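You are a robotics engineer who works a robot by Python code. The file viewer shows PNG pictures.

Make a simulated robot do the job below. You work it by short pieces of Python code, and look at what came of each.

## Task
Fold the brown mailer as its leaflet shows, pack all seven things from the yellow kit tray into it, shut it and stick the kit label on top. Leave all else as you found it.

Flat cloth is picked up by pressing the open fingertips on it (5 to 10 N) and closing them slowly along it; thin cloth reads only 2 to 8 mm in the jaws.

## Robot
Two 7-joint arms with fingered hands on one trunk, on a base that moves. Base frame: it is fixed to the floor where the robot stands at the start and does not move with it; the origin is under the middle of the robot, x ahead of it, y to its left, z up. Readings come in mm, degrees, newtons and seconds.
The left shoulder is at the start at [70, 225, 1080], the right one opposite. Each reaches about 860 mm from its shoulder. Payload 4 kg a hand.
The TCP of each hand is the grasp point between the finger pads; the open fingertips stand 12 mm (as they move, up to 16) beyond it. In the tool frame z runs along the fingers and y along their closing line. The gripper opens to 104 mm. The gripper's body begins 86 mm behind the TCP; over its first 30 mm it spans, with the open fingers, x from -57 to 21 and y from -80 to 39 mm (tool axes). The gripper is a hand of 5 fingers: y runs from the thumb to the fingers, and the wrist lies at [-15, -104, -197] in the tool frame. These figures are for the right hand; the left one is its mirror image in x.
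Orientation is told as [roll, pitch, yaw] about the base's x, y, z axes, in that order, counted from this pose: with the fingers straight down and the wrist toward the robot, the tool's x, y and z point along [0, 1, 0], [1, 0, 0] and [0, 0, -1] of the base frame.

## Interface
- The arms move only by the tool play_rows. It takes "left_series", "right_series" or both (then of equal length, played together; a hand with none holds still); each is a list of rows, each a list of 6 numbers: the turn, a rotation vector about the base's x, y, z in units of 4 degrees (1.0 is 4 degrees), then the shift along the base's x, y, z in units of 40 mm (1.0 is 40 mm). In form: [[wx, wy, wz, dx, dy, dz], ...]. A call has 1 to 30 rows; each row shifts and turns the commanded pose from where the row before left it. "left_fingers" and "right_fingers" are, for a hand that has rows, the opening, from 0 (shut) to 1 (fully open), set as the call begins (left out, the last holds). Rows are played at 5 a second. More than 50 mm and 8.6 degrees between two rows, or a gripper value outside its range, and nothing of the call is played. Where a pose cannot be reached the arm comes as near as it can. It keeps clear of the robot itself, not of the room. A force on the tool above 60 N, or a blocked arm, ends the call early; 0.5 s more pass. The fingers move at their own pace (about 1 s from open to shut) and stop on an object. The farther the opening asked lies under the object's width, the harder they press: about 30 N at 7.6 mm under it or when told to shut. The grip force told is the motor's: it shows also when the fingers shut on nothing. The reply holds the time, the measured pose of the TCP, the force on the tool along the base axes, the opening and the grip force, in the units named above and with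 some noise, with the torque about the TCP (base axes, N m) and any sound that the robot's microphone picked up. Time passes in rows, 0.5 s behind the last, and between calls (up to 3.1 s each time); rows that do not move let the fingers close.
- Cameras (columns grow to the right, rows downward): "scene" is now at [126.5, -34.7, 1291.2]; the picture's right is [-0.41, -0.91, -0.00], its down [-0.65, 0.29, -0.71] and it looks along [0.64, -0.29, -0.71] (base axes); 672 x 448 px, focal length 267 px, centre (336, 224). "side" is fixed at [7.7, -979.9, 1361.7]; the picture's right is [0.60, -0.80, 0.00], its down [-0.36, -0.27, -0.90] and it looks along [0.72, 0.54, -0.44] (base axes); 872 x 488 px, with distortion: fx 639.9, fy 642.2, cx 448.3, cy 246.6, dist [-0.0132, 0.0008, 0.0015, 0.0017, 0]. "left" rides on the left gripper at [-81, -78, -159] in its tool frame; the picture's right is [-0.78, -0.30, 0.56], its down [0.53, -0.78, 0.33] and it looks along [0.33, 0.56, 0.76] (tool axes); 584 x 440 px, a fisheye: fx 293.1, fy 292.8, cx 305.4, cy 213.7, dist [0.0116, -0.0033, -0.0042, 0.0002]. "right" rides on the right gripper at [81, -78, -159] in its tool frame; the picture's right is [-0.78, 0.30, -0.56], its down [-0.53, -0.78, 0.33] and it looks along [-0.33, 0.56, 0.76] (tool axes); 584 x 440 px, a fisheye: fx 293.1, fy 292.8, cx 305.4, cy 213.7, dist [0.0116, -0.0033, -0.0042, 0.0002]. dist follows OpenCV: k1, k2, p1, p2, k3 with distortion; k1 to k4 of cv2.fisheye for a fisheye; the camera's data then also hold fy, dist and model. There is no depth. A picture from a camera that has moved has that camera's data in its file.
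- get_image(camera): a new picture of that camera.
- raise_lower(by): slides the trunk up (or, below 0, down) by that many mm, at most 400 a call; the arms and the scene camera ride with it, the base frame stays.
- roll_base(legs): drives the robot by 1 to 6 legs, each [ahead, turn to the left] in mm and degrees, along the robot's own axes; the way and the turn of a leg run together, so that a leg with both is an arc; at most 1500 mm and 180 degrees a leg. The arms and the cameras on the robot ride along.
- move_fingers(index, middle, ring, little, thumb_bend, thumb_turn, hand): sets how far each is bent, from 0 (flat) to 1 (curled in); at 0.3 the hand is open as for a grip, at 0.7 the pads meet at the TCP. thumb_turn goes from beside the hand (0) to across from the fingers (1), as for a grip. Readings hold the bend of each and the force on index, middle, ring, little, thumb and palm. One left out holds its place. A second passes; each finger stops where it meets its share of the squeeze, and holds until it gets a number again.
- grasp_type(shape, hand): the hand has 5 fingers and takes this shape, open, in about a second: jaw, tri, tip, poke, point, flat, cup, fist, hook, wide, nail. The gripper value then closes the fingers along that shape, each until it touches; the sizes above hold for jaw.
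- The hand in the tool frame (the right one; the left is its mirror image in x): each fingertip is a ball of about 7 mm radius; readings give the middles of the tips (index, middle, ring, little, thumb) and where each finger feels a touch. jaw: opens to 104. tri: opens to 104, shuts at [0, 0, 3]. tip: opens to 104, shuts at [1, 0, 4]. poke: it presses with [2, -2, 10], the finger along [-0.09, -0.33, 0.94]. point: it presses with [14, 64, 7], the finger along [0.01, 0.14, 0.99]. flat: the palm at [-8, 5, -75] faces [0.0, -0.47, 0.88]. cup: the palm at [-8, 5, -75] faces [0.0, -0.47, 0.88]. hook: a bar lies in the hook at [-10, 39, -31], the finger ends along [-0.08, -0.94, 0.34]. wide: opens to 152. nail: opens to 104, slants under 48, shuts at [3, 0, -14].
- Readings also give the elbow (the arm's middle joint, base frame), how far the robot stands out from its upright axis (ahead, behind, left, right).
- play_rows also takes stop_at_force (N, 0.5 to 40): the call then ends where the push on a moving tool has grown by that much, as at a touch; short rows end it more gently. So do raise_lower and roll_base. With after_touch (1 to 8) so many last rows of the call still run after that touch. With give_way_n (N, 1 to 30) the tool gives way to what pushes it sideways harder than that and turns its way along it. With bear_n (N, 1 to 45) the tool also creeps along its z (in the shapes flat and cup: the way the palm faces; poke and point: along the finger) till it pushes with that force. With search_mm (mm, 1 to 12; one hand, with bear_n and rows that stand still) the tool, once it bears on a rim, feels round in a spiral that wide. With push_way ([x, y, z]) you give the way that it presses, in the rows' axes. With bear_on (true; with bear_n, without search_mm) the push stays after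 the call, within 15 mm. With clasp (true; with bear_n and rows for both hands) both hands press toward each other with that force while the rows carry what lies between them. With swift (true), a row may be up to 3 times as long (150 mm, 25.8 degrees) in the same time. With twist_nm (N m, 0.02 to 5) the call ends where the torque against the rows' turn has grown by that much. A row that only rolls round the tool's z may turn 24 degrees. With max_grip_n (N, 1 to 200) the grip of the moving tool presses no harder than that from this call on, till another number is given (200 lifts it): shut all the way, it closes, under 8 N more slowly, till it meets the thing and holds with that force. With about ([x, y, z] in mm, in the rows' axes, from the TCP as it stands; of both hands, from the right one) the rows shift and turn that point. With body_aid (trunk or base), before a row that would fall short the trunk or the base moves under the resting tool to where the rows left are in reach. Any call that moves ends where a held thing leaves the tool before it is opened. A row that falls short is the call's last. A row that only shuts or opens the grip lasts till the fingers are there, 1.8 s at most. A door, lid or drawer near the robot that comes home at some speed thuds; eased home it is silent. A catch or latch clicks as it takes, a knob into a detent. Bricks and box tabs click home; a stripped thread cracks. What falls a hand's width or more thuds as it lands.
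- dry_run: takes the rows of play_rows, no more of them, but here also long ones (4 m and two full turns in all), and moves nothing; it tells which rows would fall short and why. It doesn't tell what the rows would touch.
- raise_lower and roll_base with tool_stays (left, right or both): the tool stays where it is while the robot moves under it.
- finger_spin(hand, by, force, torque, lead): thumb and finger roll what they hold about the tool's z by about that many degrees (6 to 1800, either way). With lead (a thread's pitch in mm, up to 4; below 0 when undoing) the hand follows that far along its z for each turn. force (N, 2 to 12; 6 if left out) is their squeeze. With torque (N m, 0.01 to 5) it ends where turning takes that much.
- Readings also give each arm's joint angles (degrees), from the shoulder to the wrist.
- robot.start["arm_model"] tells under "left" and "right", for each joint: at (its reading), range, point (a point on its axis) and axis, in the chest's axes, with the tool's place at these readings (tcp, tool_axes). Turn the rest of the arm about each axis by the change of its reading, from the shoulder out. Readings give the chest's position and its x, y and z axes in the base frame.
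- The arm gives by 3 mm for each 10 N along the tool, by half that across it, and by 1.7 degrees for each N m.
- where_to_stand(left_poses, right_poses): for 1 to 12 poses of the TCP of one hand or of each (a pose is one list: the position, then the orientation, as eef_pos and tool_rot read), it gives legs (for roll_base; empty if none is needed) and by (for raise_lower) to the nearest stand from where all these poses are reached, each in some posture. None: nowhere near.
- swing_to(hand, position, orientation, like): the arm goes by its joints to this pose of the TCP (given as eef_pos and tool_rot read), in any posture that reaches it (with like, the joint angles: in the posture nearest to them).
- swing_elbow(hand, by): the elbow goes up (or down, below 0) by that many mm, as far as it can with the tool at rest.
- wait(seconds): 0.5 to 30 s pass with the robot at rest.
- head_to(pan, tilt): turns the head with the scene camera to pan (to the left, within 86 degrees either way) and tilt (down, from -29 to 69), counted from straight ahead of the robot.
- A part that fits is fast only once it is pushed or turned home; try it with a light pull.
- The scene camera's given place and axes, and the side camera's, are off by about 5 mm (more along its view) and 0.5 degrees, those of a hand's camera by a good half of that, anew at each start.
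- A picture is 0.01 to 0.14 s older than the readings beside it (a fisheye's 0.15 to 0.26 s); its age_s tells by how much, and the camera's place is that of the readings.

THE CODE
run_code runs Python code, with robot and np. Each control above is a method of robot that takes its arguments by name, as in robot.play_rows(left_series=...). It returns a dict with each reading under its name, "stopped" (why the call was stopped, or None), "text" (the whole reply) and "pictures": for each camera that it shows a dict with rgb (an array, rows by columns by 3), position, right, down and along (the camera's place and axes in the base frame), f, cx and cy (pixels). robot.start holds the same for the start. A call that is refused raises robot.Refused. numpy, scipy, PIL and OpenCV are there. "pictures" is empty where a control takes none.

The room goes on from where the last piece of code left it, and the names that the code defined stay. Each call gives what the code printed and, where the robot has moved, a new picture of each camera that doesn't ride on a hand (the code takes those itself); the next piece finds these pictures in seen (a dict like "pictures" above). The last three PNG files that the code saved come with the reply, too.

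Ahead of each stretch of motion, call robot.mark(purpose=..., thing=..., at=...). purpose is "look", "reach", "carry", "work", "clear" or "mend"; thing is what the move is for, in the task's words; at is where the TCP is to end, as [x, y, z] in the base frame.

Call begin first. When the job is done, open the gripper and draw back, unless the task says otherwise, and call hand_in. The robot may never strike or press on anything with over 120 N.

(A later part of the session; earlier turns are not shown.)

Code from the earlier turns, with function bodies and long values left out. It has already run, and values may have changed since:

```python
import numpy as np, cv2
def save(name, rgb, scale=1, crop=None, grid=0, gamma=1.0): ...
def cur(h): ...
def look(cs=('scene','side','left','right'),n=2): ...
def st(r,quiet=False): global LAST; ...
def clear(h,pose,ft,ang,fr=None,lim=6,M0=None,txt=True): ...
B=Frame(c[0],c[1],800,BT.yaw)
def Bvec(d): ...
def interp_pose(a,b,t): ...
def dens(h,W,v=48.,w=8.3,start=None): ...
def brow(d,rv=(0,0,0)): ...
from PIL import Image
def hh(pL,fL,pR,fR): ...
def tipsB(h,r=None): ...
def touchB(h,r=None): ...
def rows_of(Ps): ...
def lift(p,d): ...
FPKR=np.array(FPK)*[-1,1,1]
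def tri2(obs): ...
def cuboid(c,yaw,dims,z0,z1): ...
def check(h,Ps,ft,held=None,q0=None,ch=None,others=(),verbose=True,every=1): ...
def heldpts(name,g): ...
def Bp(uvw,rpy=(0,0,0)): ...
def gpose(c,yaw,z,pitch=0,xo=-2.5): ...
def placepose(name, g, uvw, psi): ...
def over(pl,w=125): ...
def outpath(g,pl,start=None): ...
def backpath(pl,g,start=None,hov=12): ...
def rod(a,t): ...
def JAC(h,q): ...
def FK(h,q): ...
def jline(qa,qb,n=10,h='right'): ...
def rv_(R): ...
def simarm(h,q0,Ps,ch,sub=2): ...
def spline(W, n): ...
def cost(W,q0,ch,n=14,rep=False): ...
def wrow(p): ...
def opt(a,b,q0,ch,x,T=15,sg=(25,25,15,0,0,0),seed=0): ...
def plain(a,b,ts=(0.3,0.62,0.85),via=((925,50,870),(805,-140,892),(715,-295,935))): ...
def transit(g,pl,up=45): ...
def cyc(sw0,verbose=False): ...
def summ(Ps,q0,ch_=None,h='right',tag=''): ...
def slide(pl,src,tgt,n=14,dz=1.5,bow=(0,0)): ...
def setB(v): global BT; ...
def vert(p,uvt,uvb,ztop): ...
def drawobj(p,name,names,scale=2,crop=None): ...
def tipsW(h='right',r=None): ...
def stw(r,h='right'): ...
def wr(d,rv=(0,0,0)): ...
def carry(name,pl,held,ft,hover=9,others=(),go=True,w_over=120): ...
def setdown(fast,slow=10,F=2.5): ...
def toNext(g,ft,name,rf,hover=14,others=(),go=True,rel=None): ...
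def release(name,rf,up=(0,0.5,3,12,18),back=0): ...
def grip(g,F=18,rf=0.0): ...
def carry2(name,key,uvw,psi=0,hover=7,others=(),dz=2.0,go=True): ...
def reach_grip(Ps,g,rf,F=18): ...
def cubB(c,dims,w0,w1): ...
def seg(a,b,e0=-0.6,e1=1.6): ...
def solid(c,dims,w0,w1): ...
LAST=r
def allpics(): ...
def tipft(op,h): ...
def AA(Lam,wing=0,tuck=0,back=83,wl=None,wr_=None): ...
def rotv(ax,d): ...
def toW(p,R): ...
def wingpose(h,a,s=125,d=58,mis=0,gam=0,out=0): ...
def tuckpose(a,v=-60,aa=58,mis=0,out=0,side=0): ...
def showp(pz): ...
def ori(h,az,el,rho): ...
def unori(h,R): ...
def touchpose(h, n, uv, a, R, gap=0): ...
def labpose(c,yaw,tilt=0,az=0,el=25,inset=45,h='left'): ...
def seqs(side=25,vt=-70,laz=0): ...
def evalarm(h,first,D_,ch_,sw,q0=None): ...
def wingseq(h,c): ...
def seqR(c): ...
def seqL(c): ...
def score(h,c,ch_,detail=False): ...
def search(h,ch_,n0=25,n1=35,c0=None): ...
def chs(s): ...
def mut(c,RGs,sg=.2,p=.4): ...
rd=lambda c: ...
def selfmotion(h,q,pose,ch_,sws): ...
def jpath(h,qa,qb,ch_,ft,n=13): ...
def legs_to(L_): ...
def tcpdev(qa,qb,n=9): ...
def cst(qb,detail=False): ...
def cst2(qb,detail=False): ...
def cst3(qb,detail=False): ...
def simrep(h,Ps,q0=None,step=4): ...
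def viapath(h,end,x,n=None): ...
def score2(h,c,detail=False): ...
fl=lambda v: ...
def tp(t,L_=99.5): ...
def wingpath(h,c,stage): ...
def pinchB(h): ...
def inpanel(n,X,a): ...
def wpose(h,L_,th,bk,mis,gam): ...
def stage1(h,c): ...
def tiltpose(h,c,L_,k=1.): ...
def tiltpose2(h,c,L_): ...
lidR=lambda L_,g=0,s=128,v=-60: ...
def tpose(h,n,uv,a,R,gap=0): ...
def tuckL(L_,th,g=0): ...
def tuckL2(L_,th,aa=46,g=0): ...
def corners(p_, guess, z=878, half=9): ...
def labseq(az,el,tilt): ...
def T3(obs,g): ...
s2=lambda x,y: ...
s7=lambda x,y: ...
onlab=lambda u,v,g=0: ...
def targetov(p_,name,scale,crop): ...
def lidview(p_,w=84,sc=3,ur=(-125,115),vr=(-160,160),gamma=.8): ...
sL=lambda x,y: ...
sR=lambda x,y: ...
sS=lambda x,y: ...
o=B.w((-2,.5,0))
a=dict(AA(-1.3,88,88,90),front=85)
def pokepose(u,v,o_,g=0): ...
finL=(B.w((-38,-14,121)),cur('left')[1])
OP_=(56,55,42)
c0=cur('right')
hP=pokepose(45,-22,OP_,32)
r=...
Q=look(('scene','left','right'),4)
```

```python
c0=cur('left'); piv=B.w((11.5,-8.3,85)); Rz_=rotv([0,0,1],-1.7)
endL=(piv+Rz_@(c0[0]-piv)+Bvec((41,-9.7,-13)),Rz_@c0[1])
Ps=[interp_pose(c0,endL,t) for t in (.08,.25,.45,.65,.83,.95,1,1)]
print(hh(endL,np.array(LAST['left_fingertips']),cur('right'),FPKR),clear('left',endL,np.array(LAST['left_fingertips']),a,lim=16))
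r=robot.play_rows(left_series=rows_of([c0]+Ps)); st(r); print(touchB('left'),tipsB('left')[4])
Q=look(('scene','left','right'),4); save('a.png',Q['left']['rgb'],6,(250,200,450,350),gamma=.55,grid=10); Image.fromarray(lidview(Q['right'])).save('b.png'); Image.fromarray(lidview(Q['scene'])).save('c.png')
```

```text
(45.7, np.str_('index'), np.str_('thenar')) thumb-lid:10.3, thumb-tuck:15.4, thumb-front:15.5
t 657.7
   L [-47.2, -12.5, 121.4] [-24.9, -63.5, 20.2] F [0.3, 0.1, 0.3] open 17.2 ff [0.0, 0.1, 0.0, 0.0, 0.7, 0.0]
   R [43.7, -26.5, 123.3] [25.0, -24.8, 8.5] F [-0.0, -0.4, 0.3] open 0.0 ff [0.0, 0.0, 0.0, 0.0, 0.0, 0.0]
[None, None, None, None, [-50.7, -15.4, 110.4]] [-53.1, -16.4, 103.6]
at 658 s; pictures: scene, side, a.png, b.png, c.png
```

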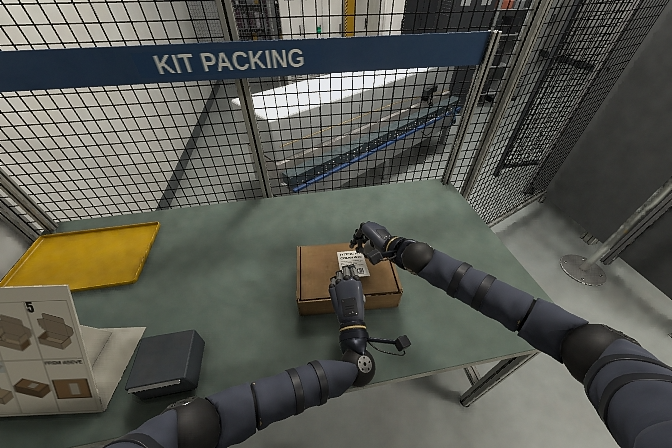

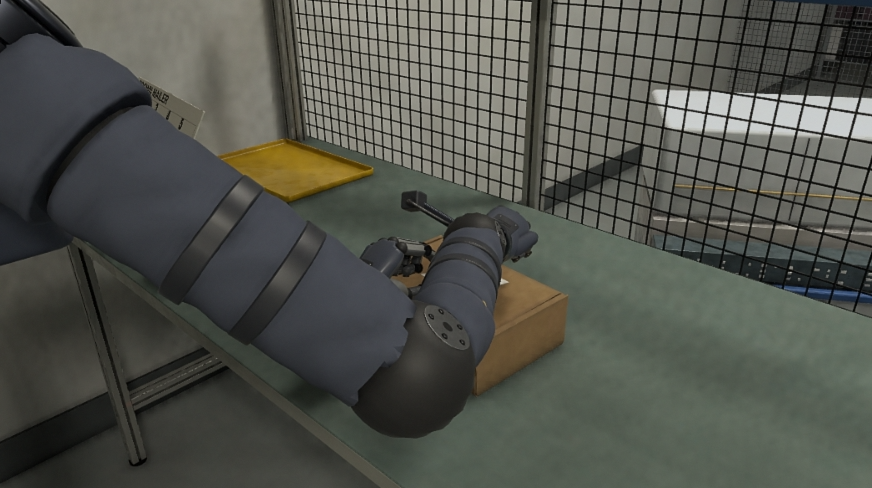

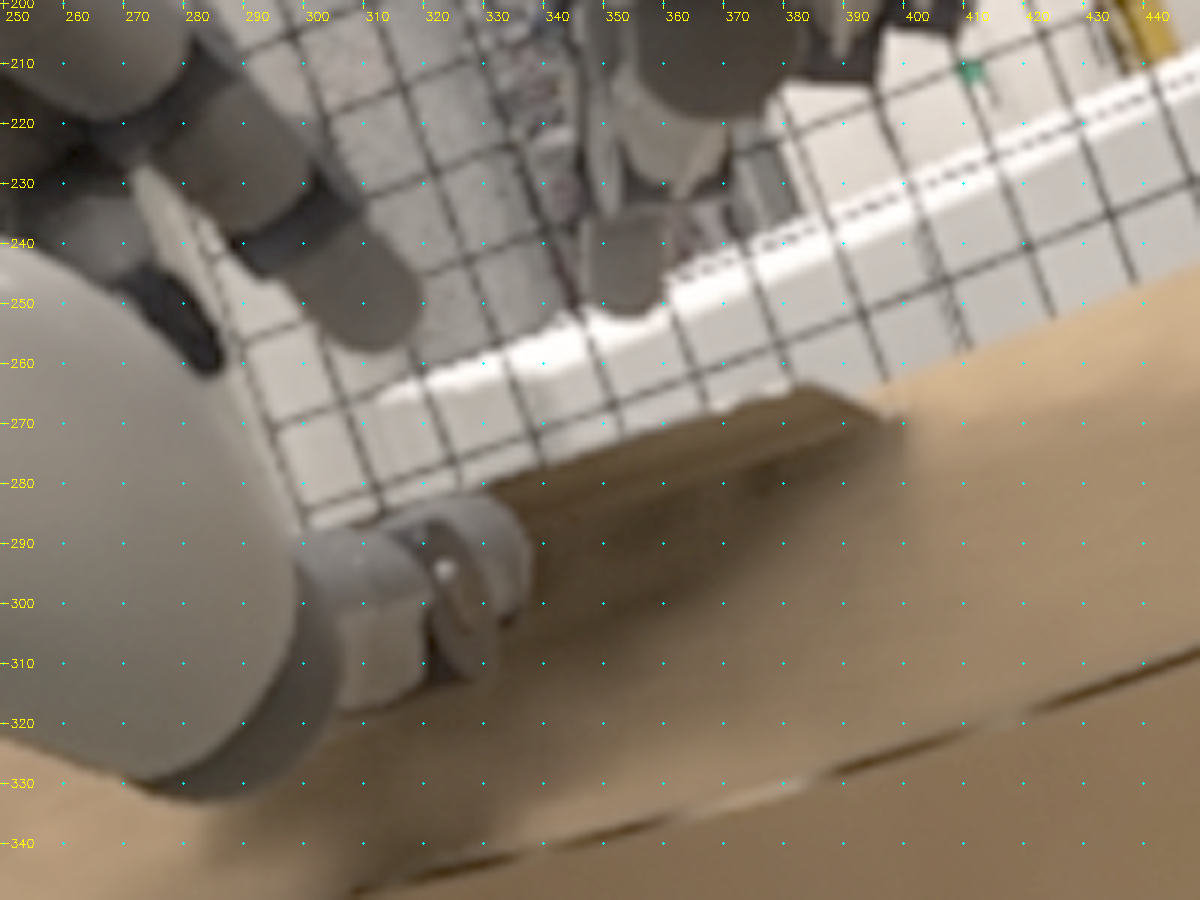

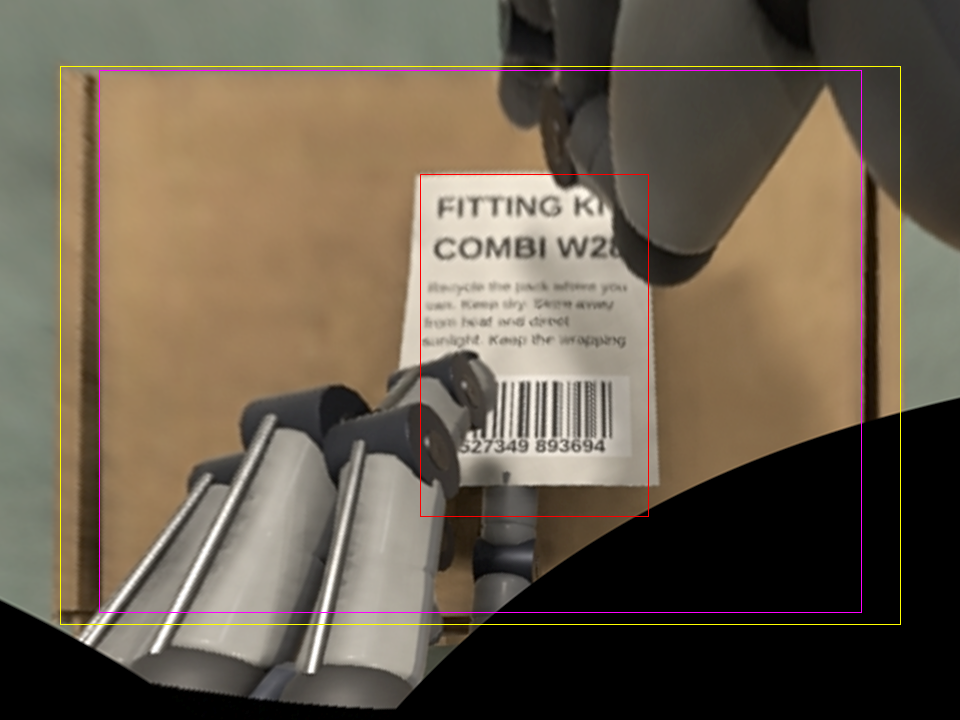

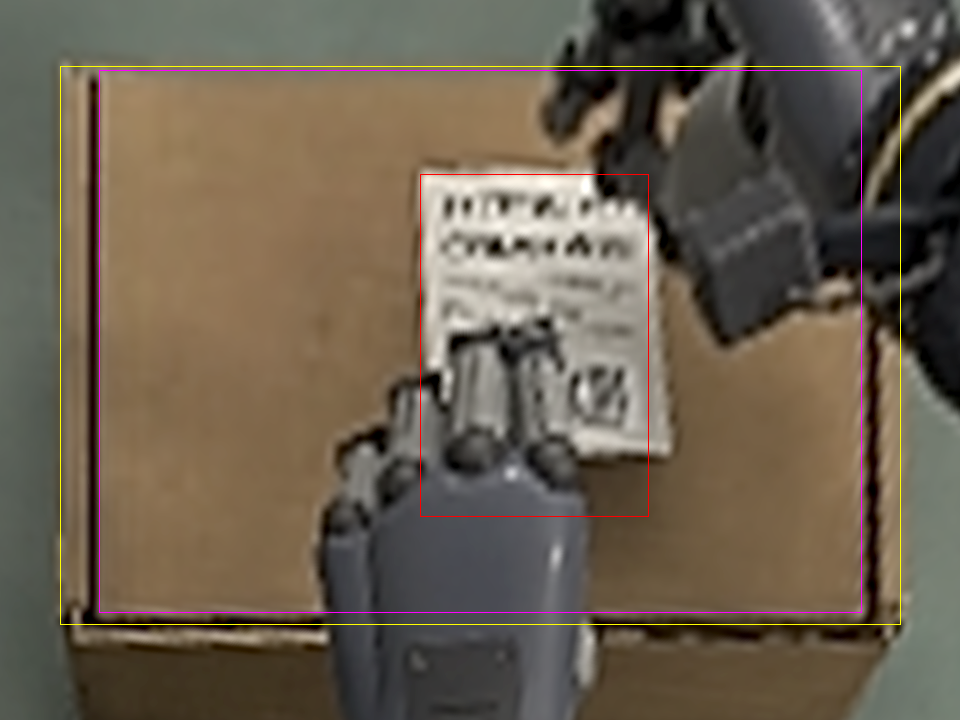

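```python
def padto(u,v,g):
    c=cur('right'); T=np.array(tipsB('right')[0]); return lift(c,(u-T[0],v-T[1],84.3+1.3*u/90+7.3+g-T[2]))
robot.mark(purpose='work',thing='kit label',at=fl(padto(43,-18,0)[0]))
p1=padto(43,-18,8); c0=cur('right')
r=robot.play_rows(right_series=rows_of([c0,interp_pose(c0,p1,.5),p1])+[brow((0,0,-3))]*4,stop_at_force=3); st(r); print(tipsB('right')[0],touchB('right'))
r=robot.play_rows(right_series=[[0]*6]*7,bear_n=12,push_way=[0,0,-1],bear_on=True); st(r); print(tipsB('right')[0],touchB('right'),r['right_touch'] if 'right_touch' in r else None,touchB('left'))
Q=look(('left','right'),3); save('a.png',Q['left']['rgb'],6,(250,200,450,350),gamma=.55,grid=10); Image.fromarray(lidview(Q['right'])).save('b.png')
```

```text
t 660.2
   L [-47.6, -12.5, 121.5] [-24.9, -63.5, 20.1] F [1.0, -0.0, -0.8] open 18.6 ff [0.0, 0.0, 0.0, 0.1, 0.6, 0.0]
   R [42.2, -22.1, 93.2] [25.0, -24.7, 8.5] F [0.7, -0.4, 0.5] open 0.0 ff [1.2, 0.0, 0.0, 0.0, 0.0, 0.0]
   >> stopped in row 6 (right hand): the force on the tool changed by as much as was asked; the commanded pose now lies on the row's line, as far along as the tool got
[42.6, -19.7, 90.7] [[48.0, -19.5, 85.3], None, None, None, None]
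t 662.2
   L [-49.5, -13.1, 122.6] [-25.0, -63.6, 20.2] F [1.1, -1.0, -0.4] open 18.5 ff [0.0, 0.0, 0.0, 0.1, 0.4, 0.1]
   R [42.0, -22.2, 92.8] [25.4, -25.5, 8.3] F [-3.3, -1.4, 13.4] open 0.0 ff [13.1, 0.0, 0.1, 0.0, 0.1, 0.0]
[42.9, -18.9, 91.9] [[49.6, -20.3, 84.9], None, None, None, None] [[-3.8, 3.6, 9.8], None, None, None, None] [None, None, None, None, [-52.1, -16.6, 109.7]]
at 662 s; pictures: scene, side, a.png, b.png
```

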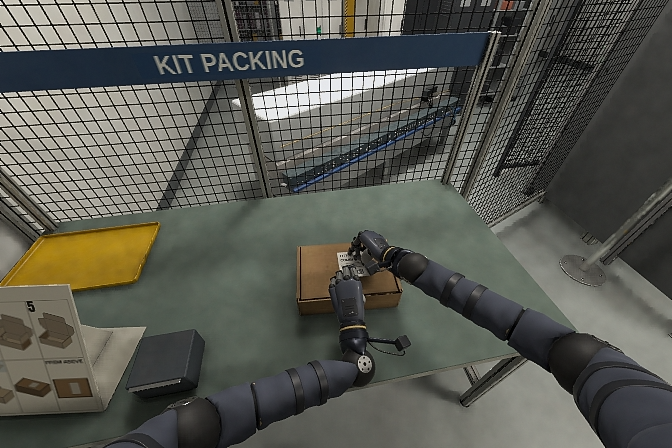

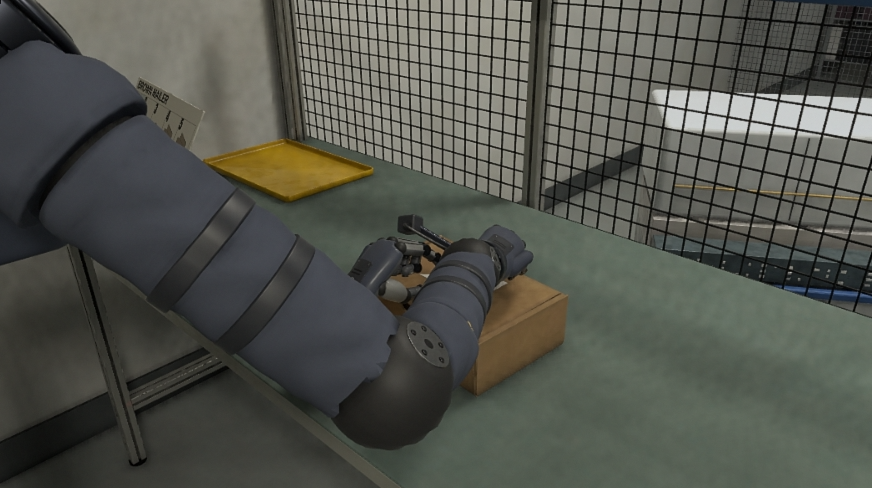

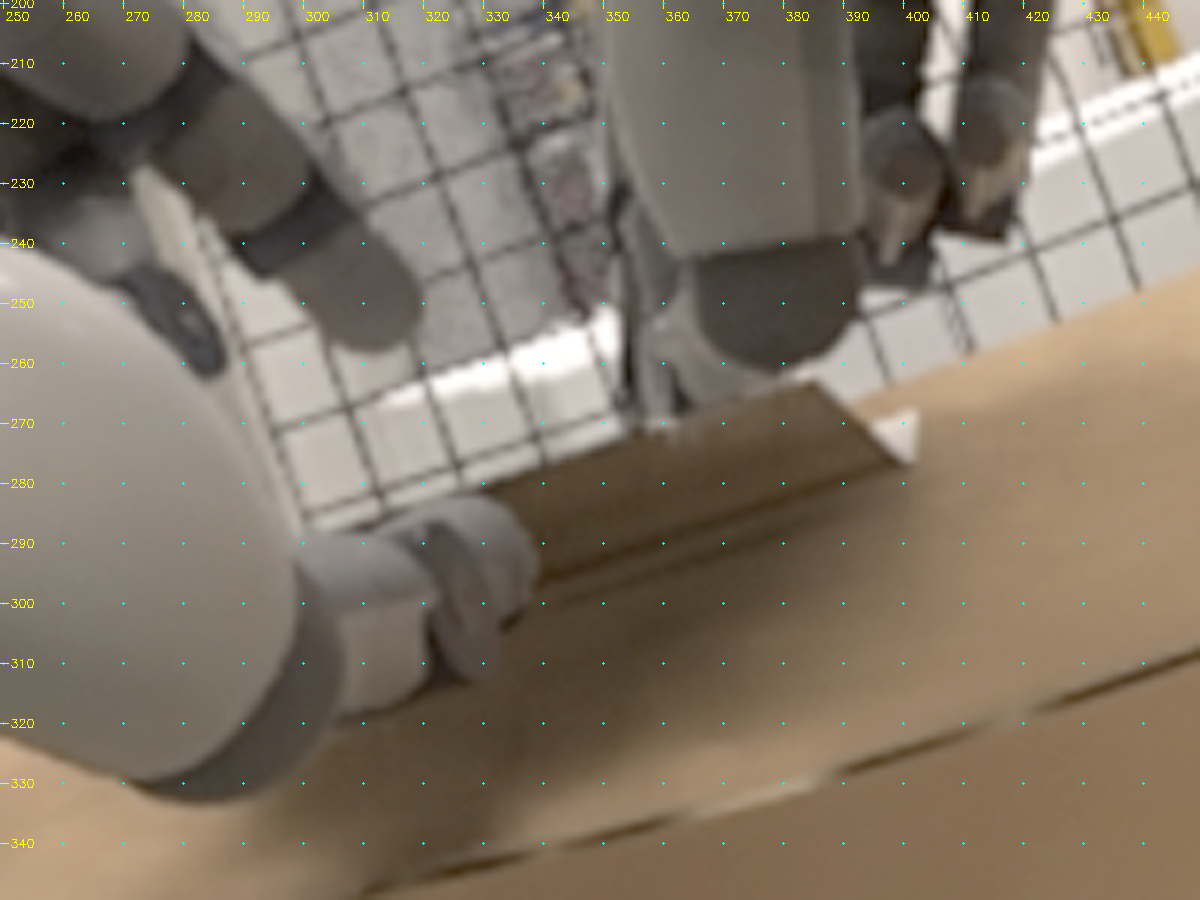

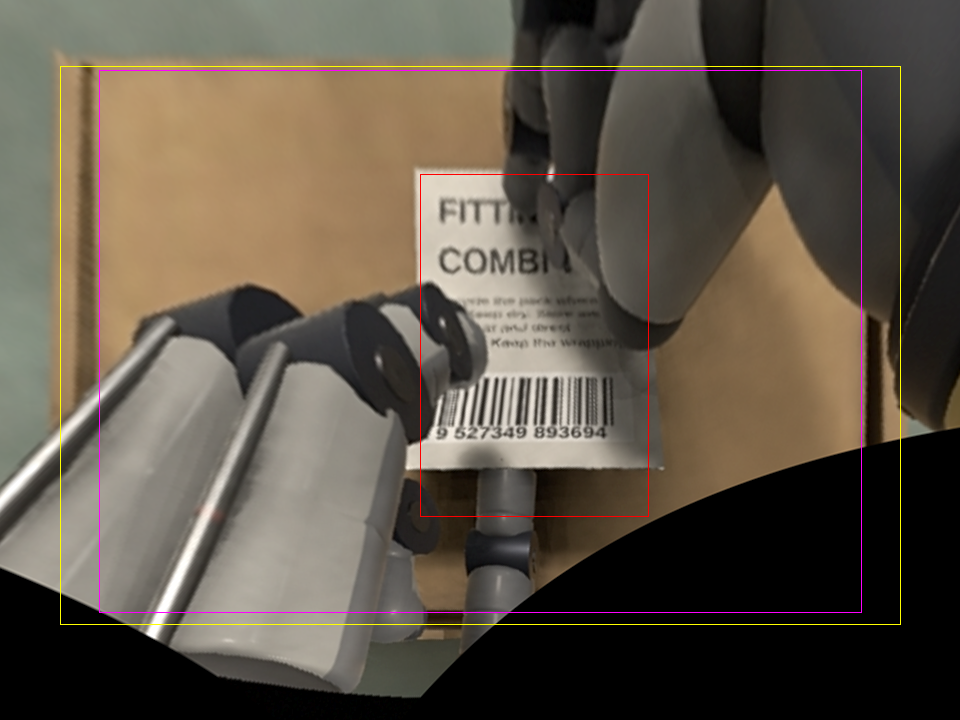

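```python
P=look()
st(LAST)
print(tipsB('left'),tipsB('right'))
print(touchB('left'),touchB('right'))
Image.fromarray(np.hstack([lidview(P['scene']),lidview(P['side'])])).save('a.png')
save('b.png',P['left']['rgb'],2); save('c.png',P['right']['rgb'],2)
```

```text
t 662.2
   L [-49.5, -13.1, 122.6] [-25.0, -63.6, 20.2] F [1.1, -1.0, -0.4] open 18.5 ff [0.0, 0.0, 0.0, 0.1, 0.4, 0.1]
   R [42.0, -22.2, 92.8] [25.4, -25.5, 8.3] F [-3.3, -1.4, 13.4] open 0.0 ff [13.1, 0.0, 0.1, 0.0, 0.1, 0.0]
[[-39.9, -12.4, 133.2], [-93.4, -0.3, 136.9], [-102.1, 17.0, 134.5], [-108.2, 29.4, 133.8], [-55.6, -17.1, 102.8]] [[42.9, -18.9, 91.9], [25.8, -53.4, 125.9], [25.8, -71.4, 125.2], [25.9, -84.9, 124.9], [24.3, -37.1, 127.5]]
[None, None, None, None, [-52.1, -16.6, 109.7]] [[49.6, -20.3, 84.9], None, None, None, None]
at 662 s; pictures: a.png, b.png, c.png
```

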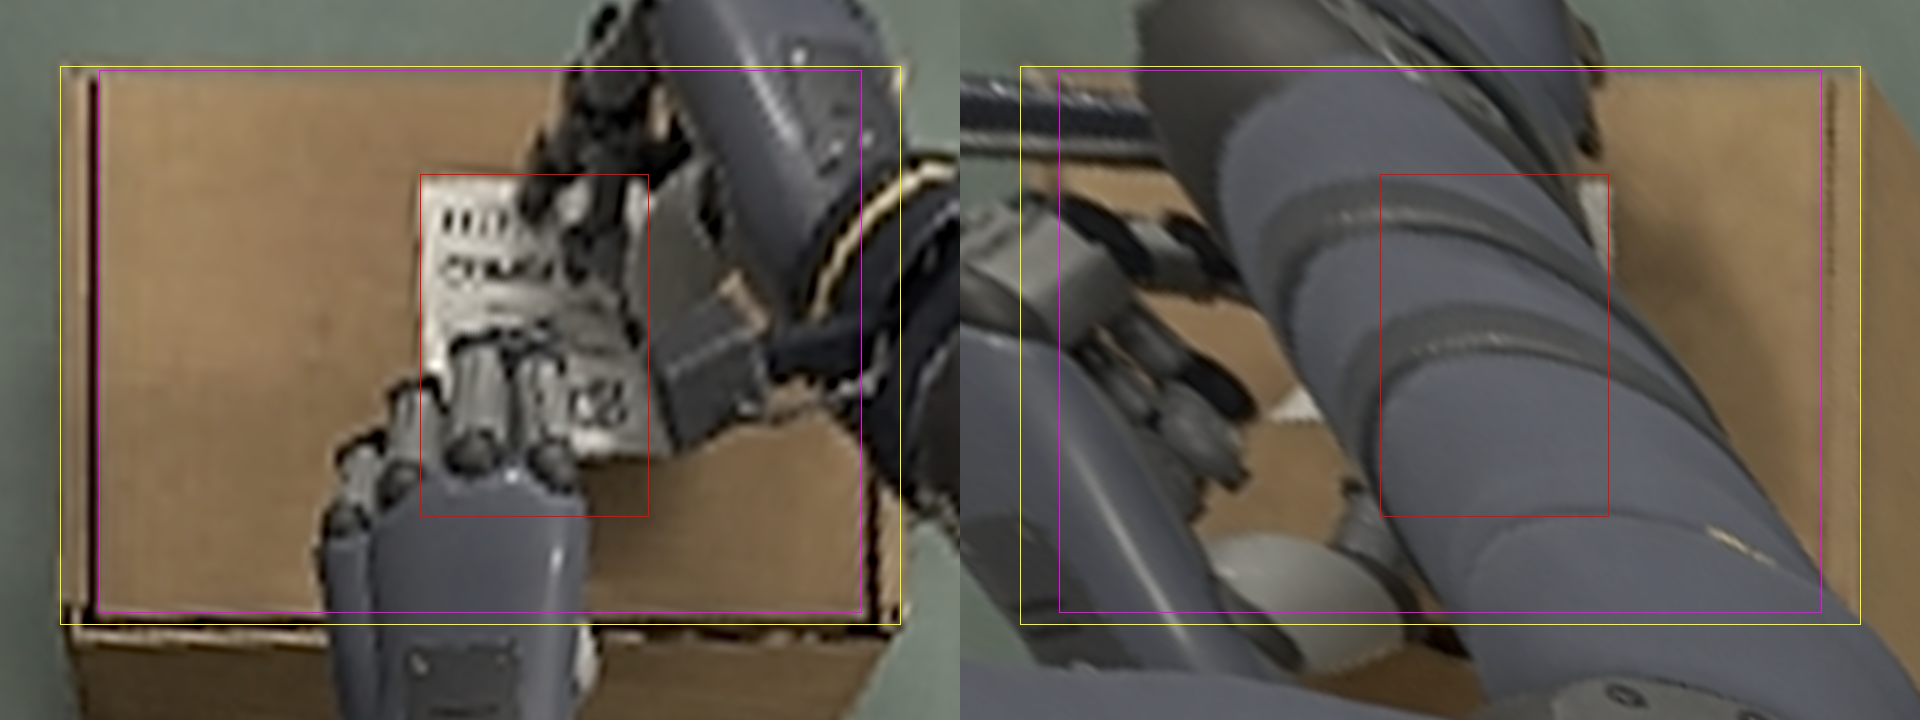

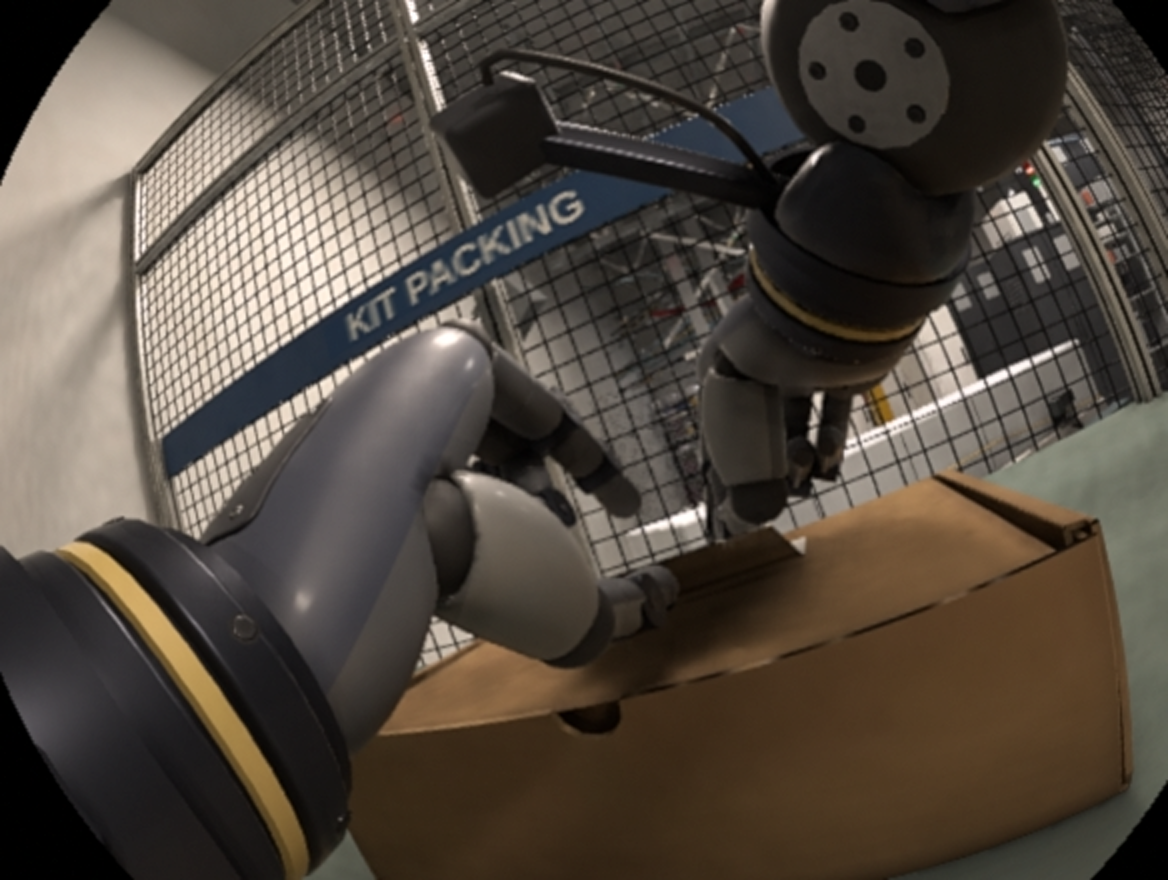

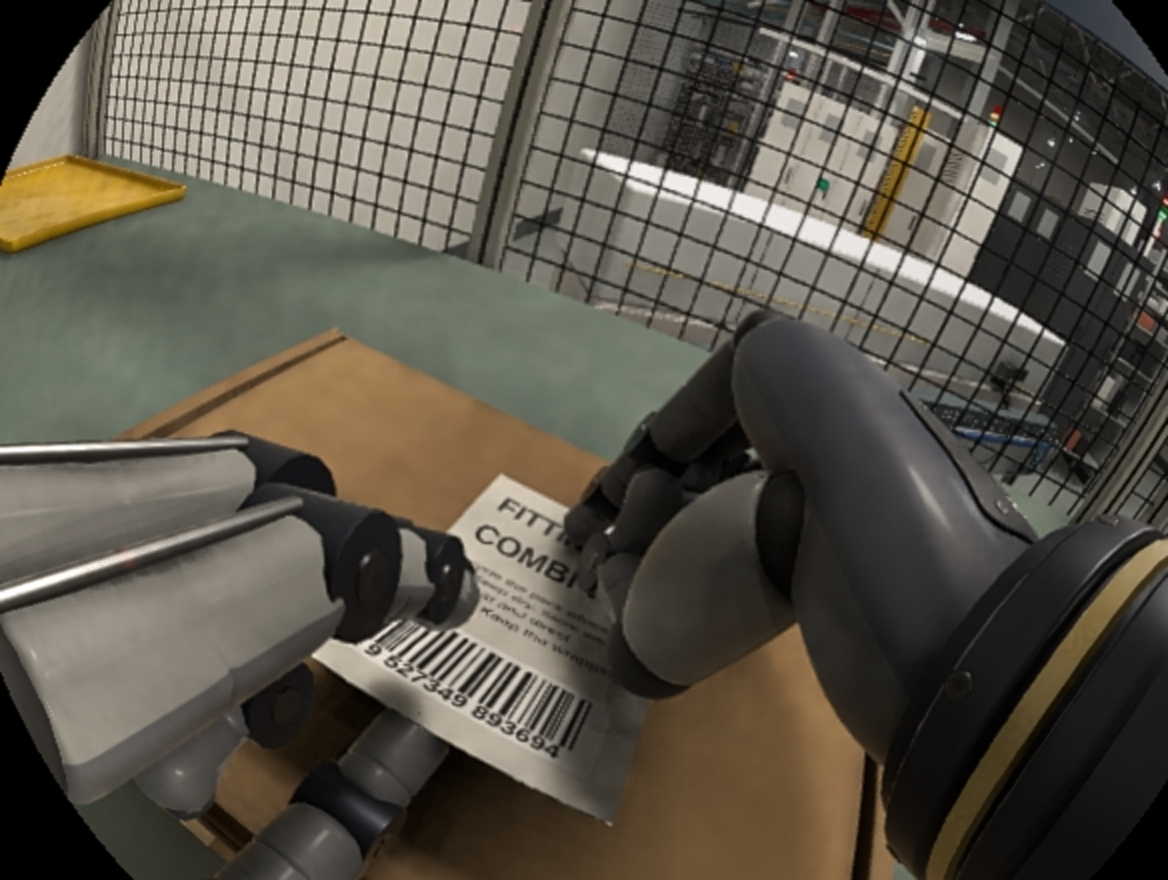

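```python
robot.mark(purpose='clear',thing='kit label',at=lift(cur('left'),(-10,0,0))[0].round().tolist())
r=robot.play_rows(left_series=[brow((-2,0,0))]*5,stop_at_force=4); st(r)
print(tipsB('left')[4],touchB('left'),tipsB('right')[0],touchB('right'))
P=look(('scene','left','right'))
Image.fromarray(lidview(P['scene'])).save('a.png')
save('b.png',P['left']['rgb'],2); save('c.png',P['right']['rgb'],2)
```

```text
t 663.4
   L [-51.8, -13.0, 122.6] [-25.0, -63.6, 20.2] F [-0.2, 0.3, 1.2] open 17.7 ff [0.0, 0.0, 0.0, 0.0, 0.2, 0.0]
   R [42.5, -22.1, 92.7] [25.5, -25.4, 8.4] F [-2.2, -1.3, 12.1] open 0.0 ff [12.5, 0.0, 0.1, 0.0, 0.1, 0.0]
   >> stopped in row 4 (left hand): the force on the tool changed by as much as was asked; the commanded pose now lies on the row's line, as far along as the tool got
[-56.8, -16.0, 104.7] [None, None, None, None, [-53.5, -16.2, 111.0]] [43.4, -18.8, 91.8] [[48.6, -20.0, 84.3], None, None, None, None]
at 663 s; pictures: scene, side, a.png, b.png, c.png
```

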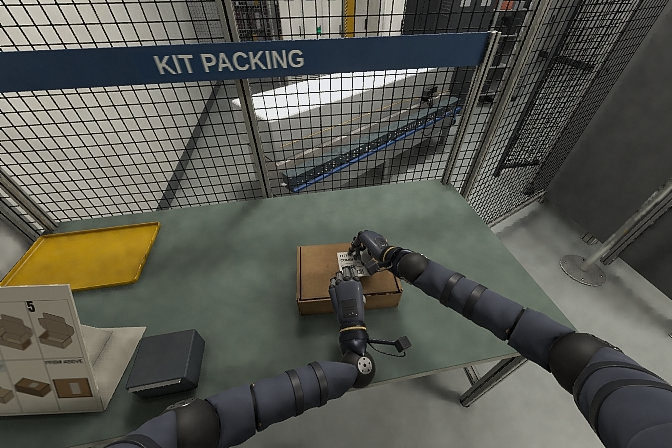

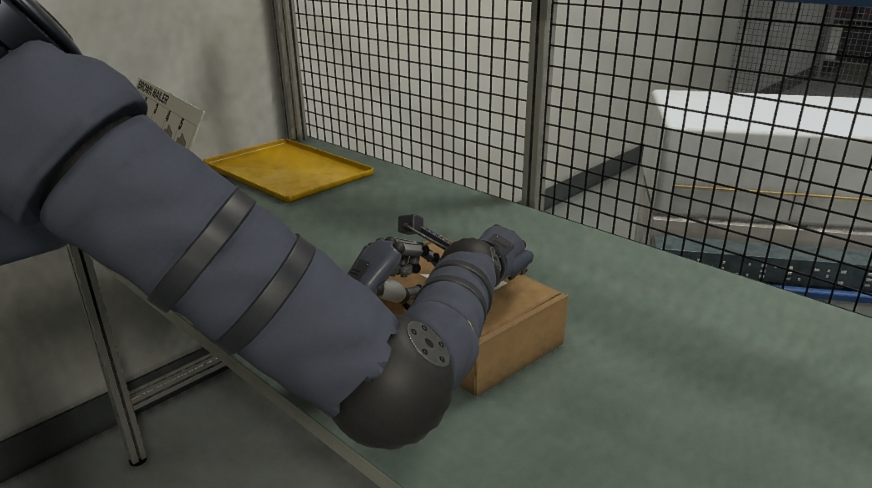

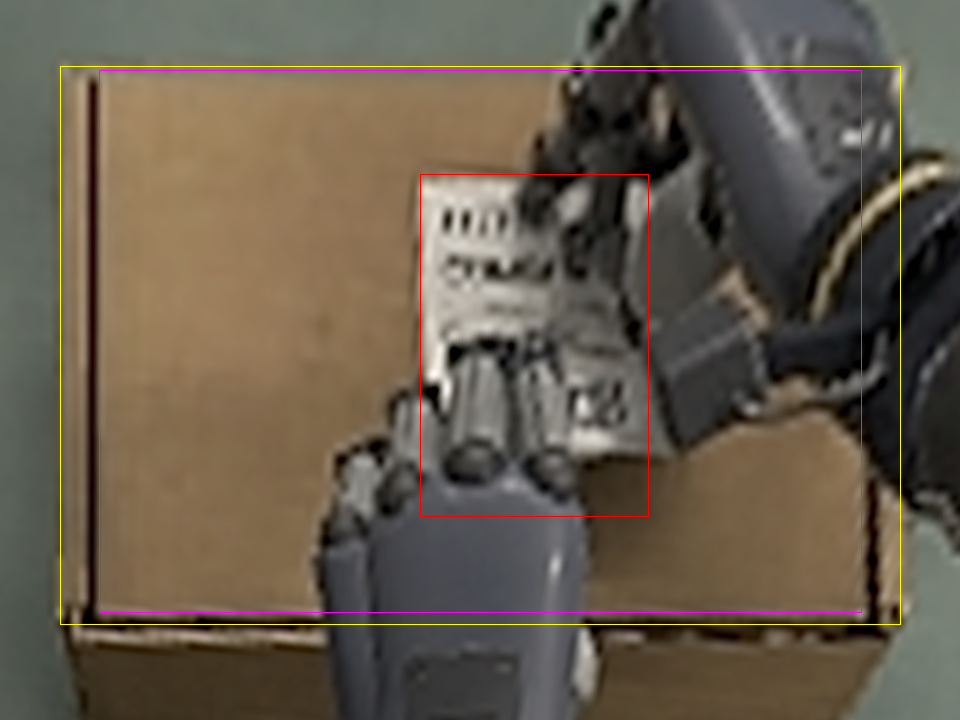

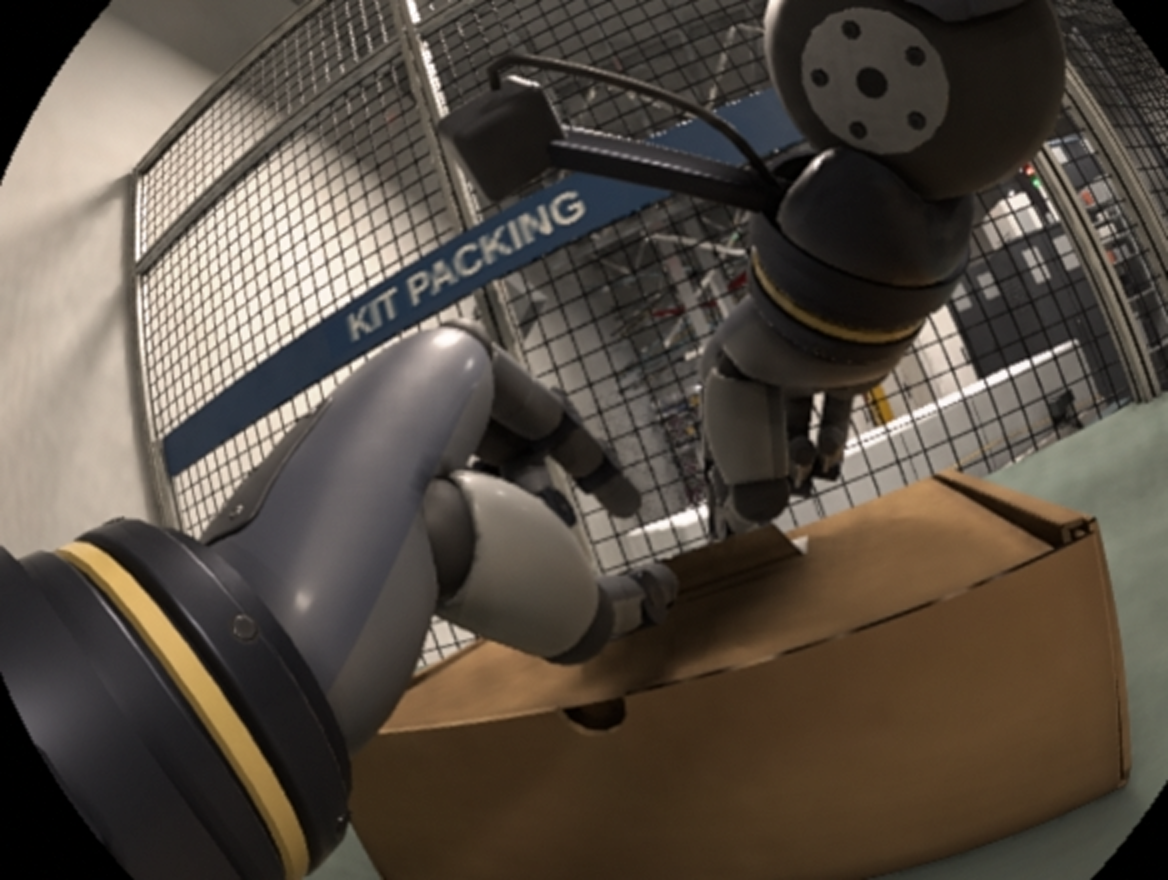

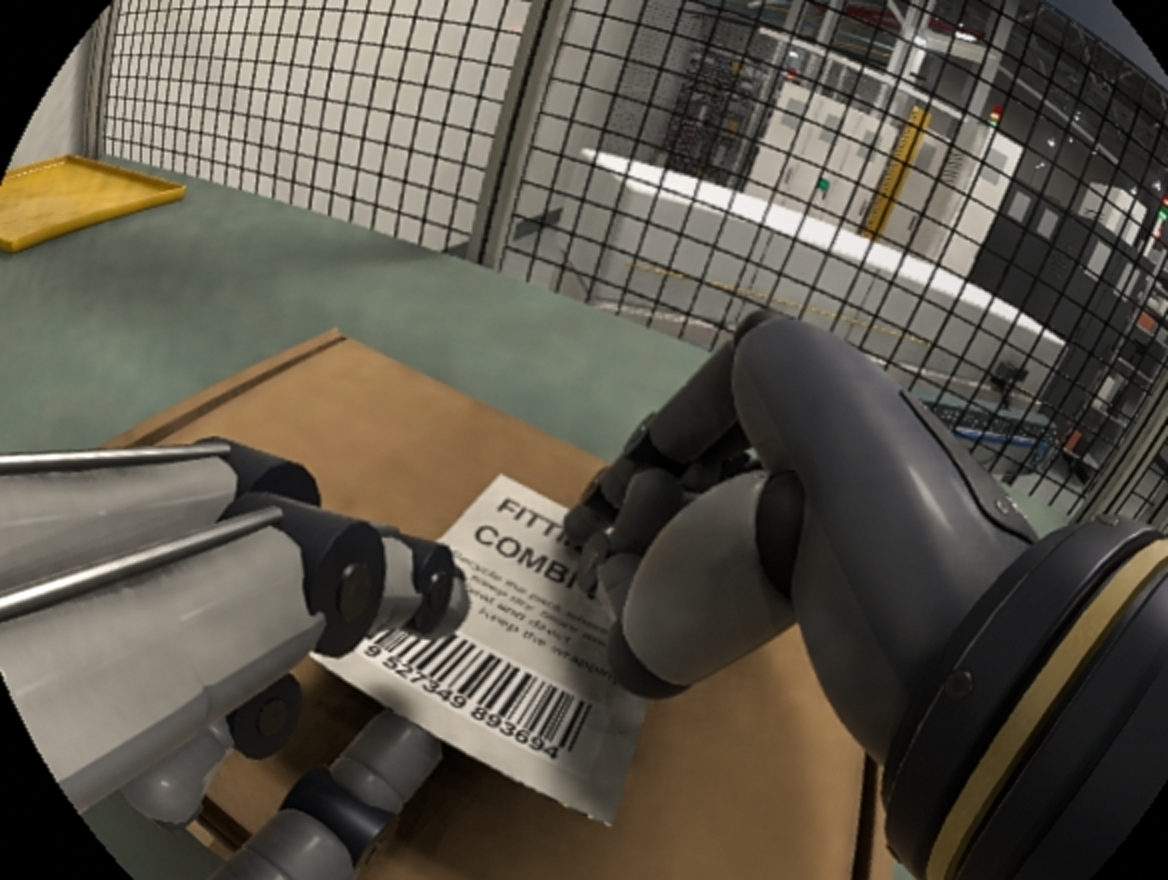

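```python
robot.mark(purpose='clear',thing='kit label',at=lift(cur('left'),(-12,0,0))[0].round().tolist())
r=robot.play_rows(left_series=[brow((-2,0,0))]*6,stop_at_force=7); st(r)
print(tipsB('left')[4],touchB('left'),tipsB('right')[0],touchB('right'))
P=look(('scene','left','right'))
Image.fromarray(lidview(P['scene'])).save('a.png')
save('b.png',P['left']['rgb'],2); save('c.png',P['right']['rgb'],2)
```

```text
t 665.6
   L [-62.0, -12.9, 120.7] [-24.9, -63.6, 20.2] F [0.3, -0.5, 0.6] open 14.5 ff [0.0, 0.1, 0.0, 0.0, 0.1, 0.1]
   R [42.3, -22.1, 92.7] [25.4, -25.4, 8.4] F [-2.3, -0.0, 11.4] open 0.0 ff [12.2, 0.0, 0.0, 0.0, 0.1, 0.1]
[-65.8, -15.7, 106.0] [] [43.2, -18.9, 91.8] [[49.2, -19.7, 85.9], None, None, None, None]
at 666 s; pictures: scene, side, a.png, b.png, c.png
```

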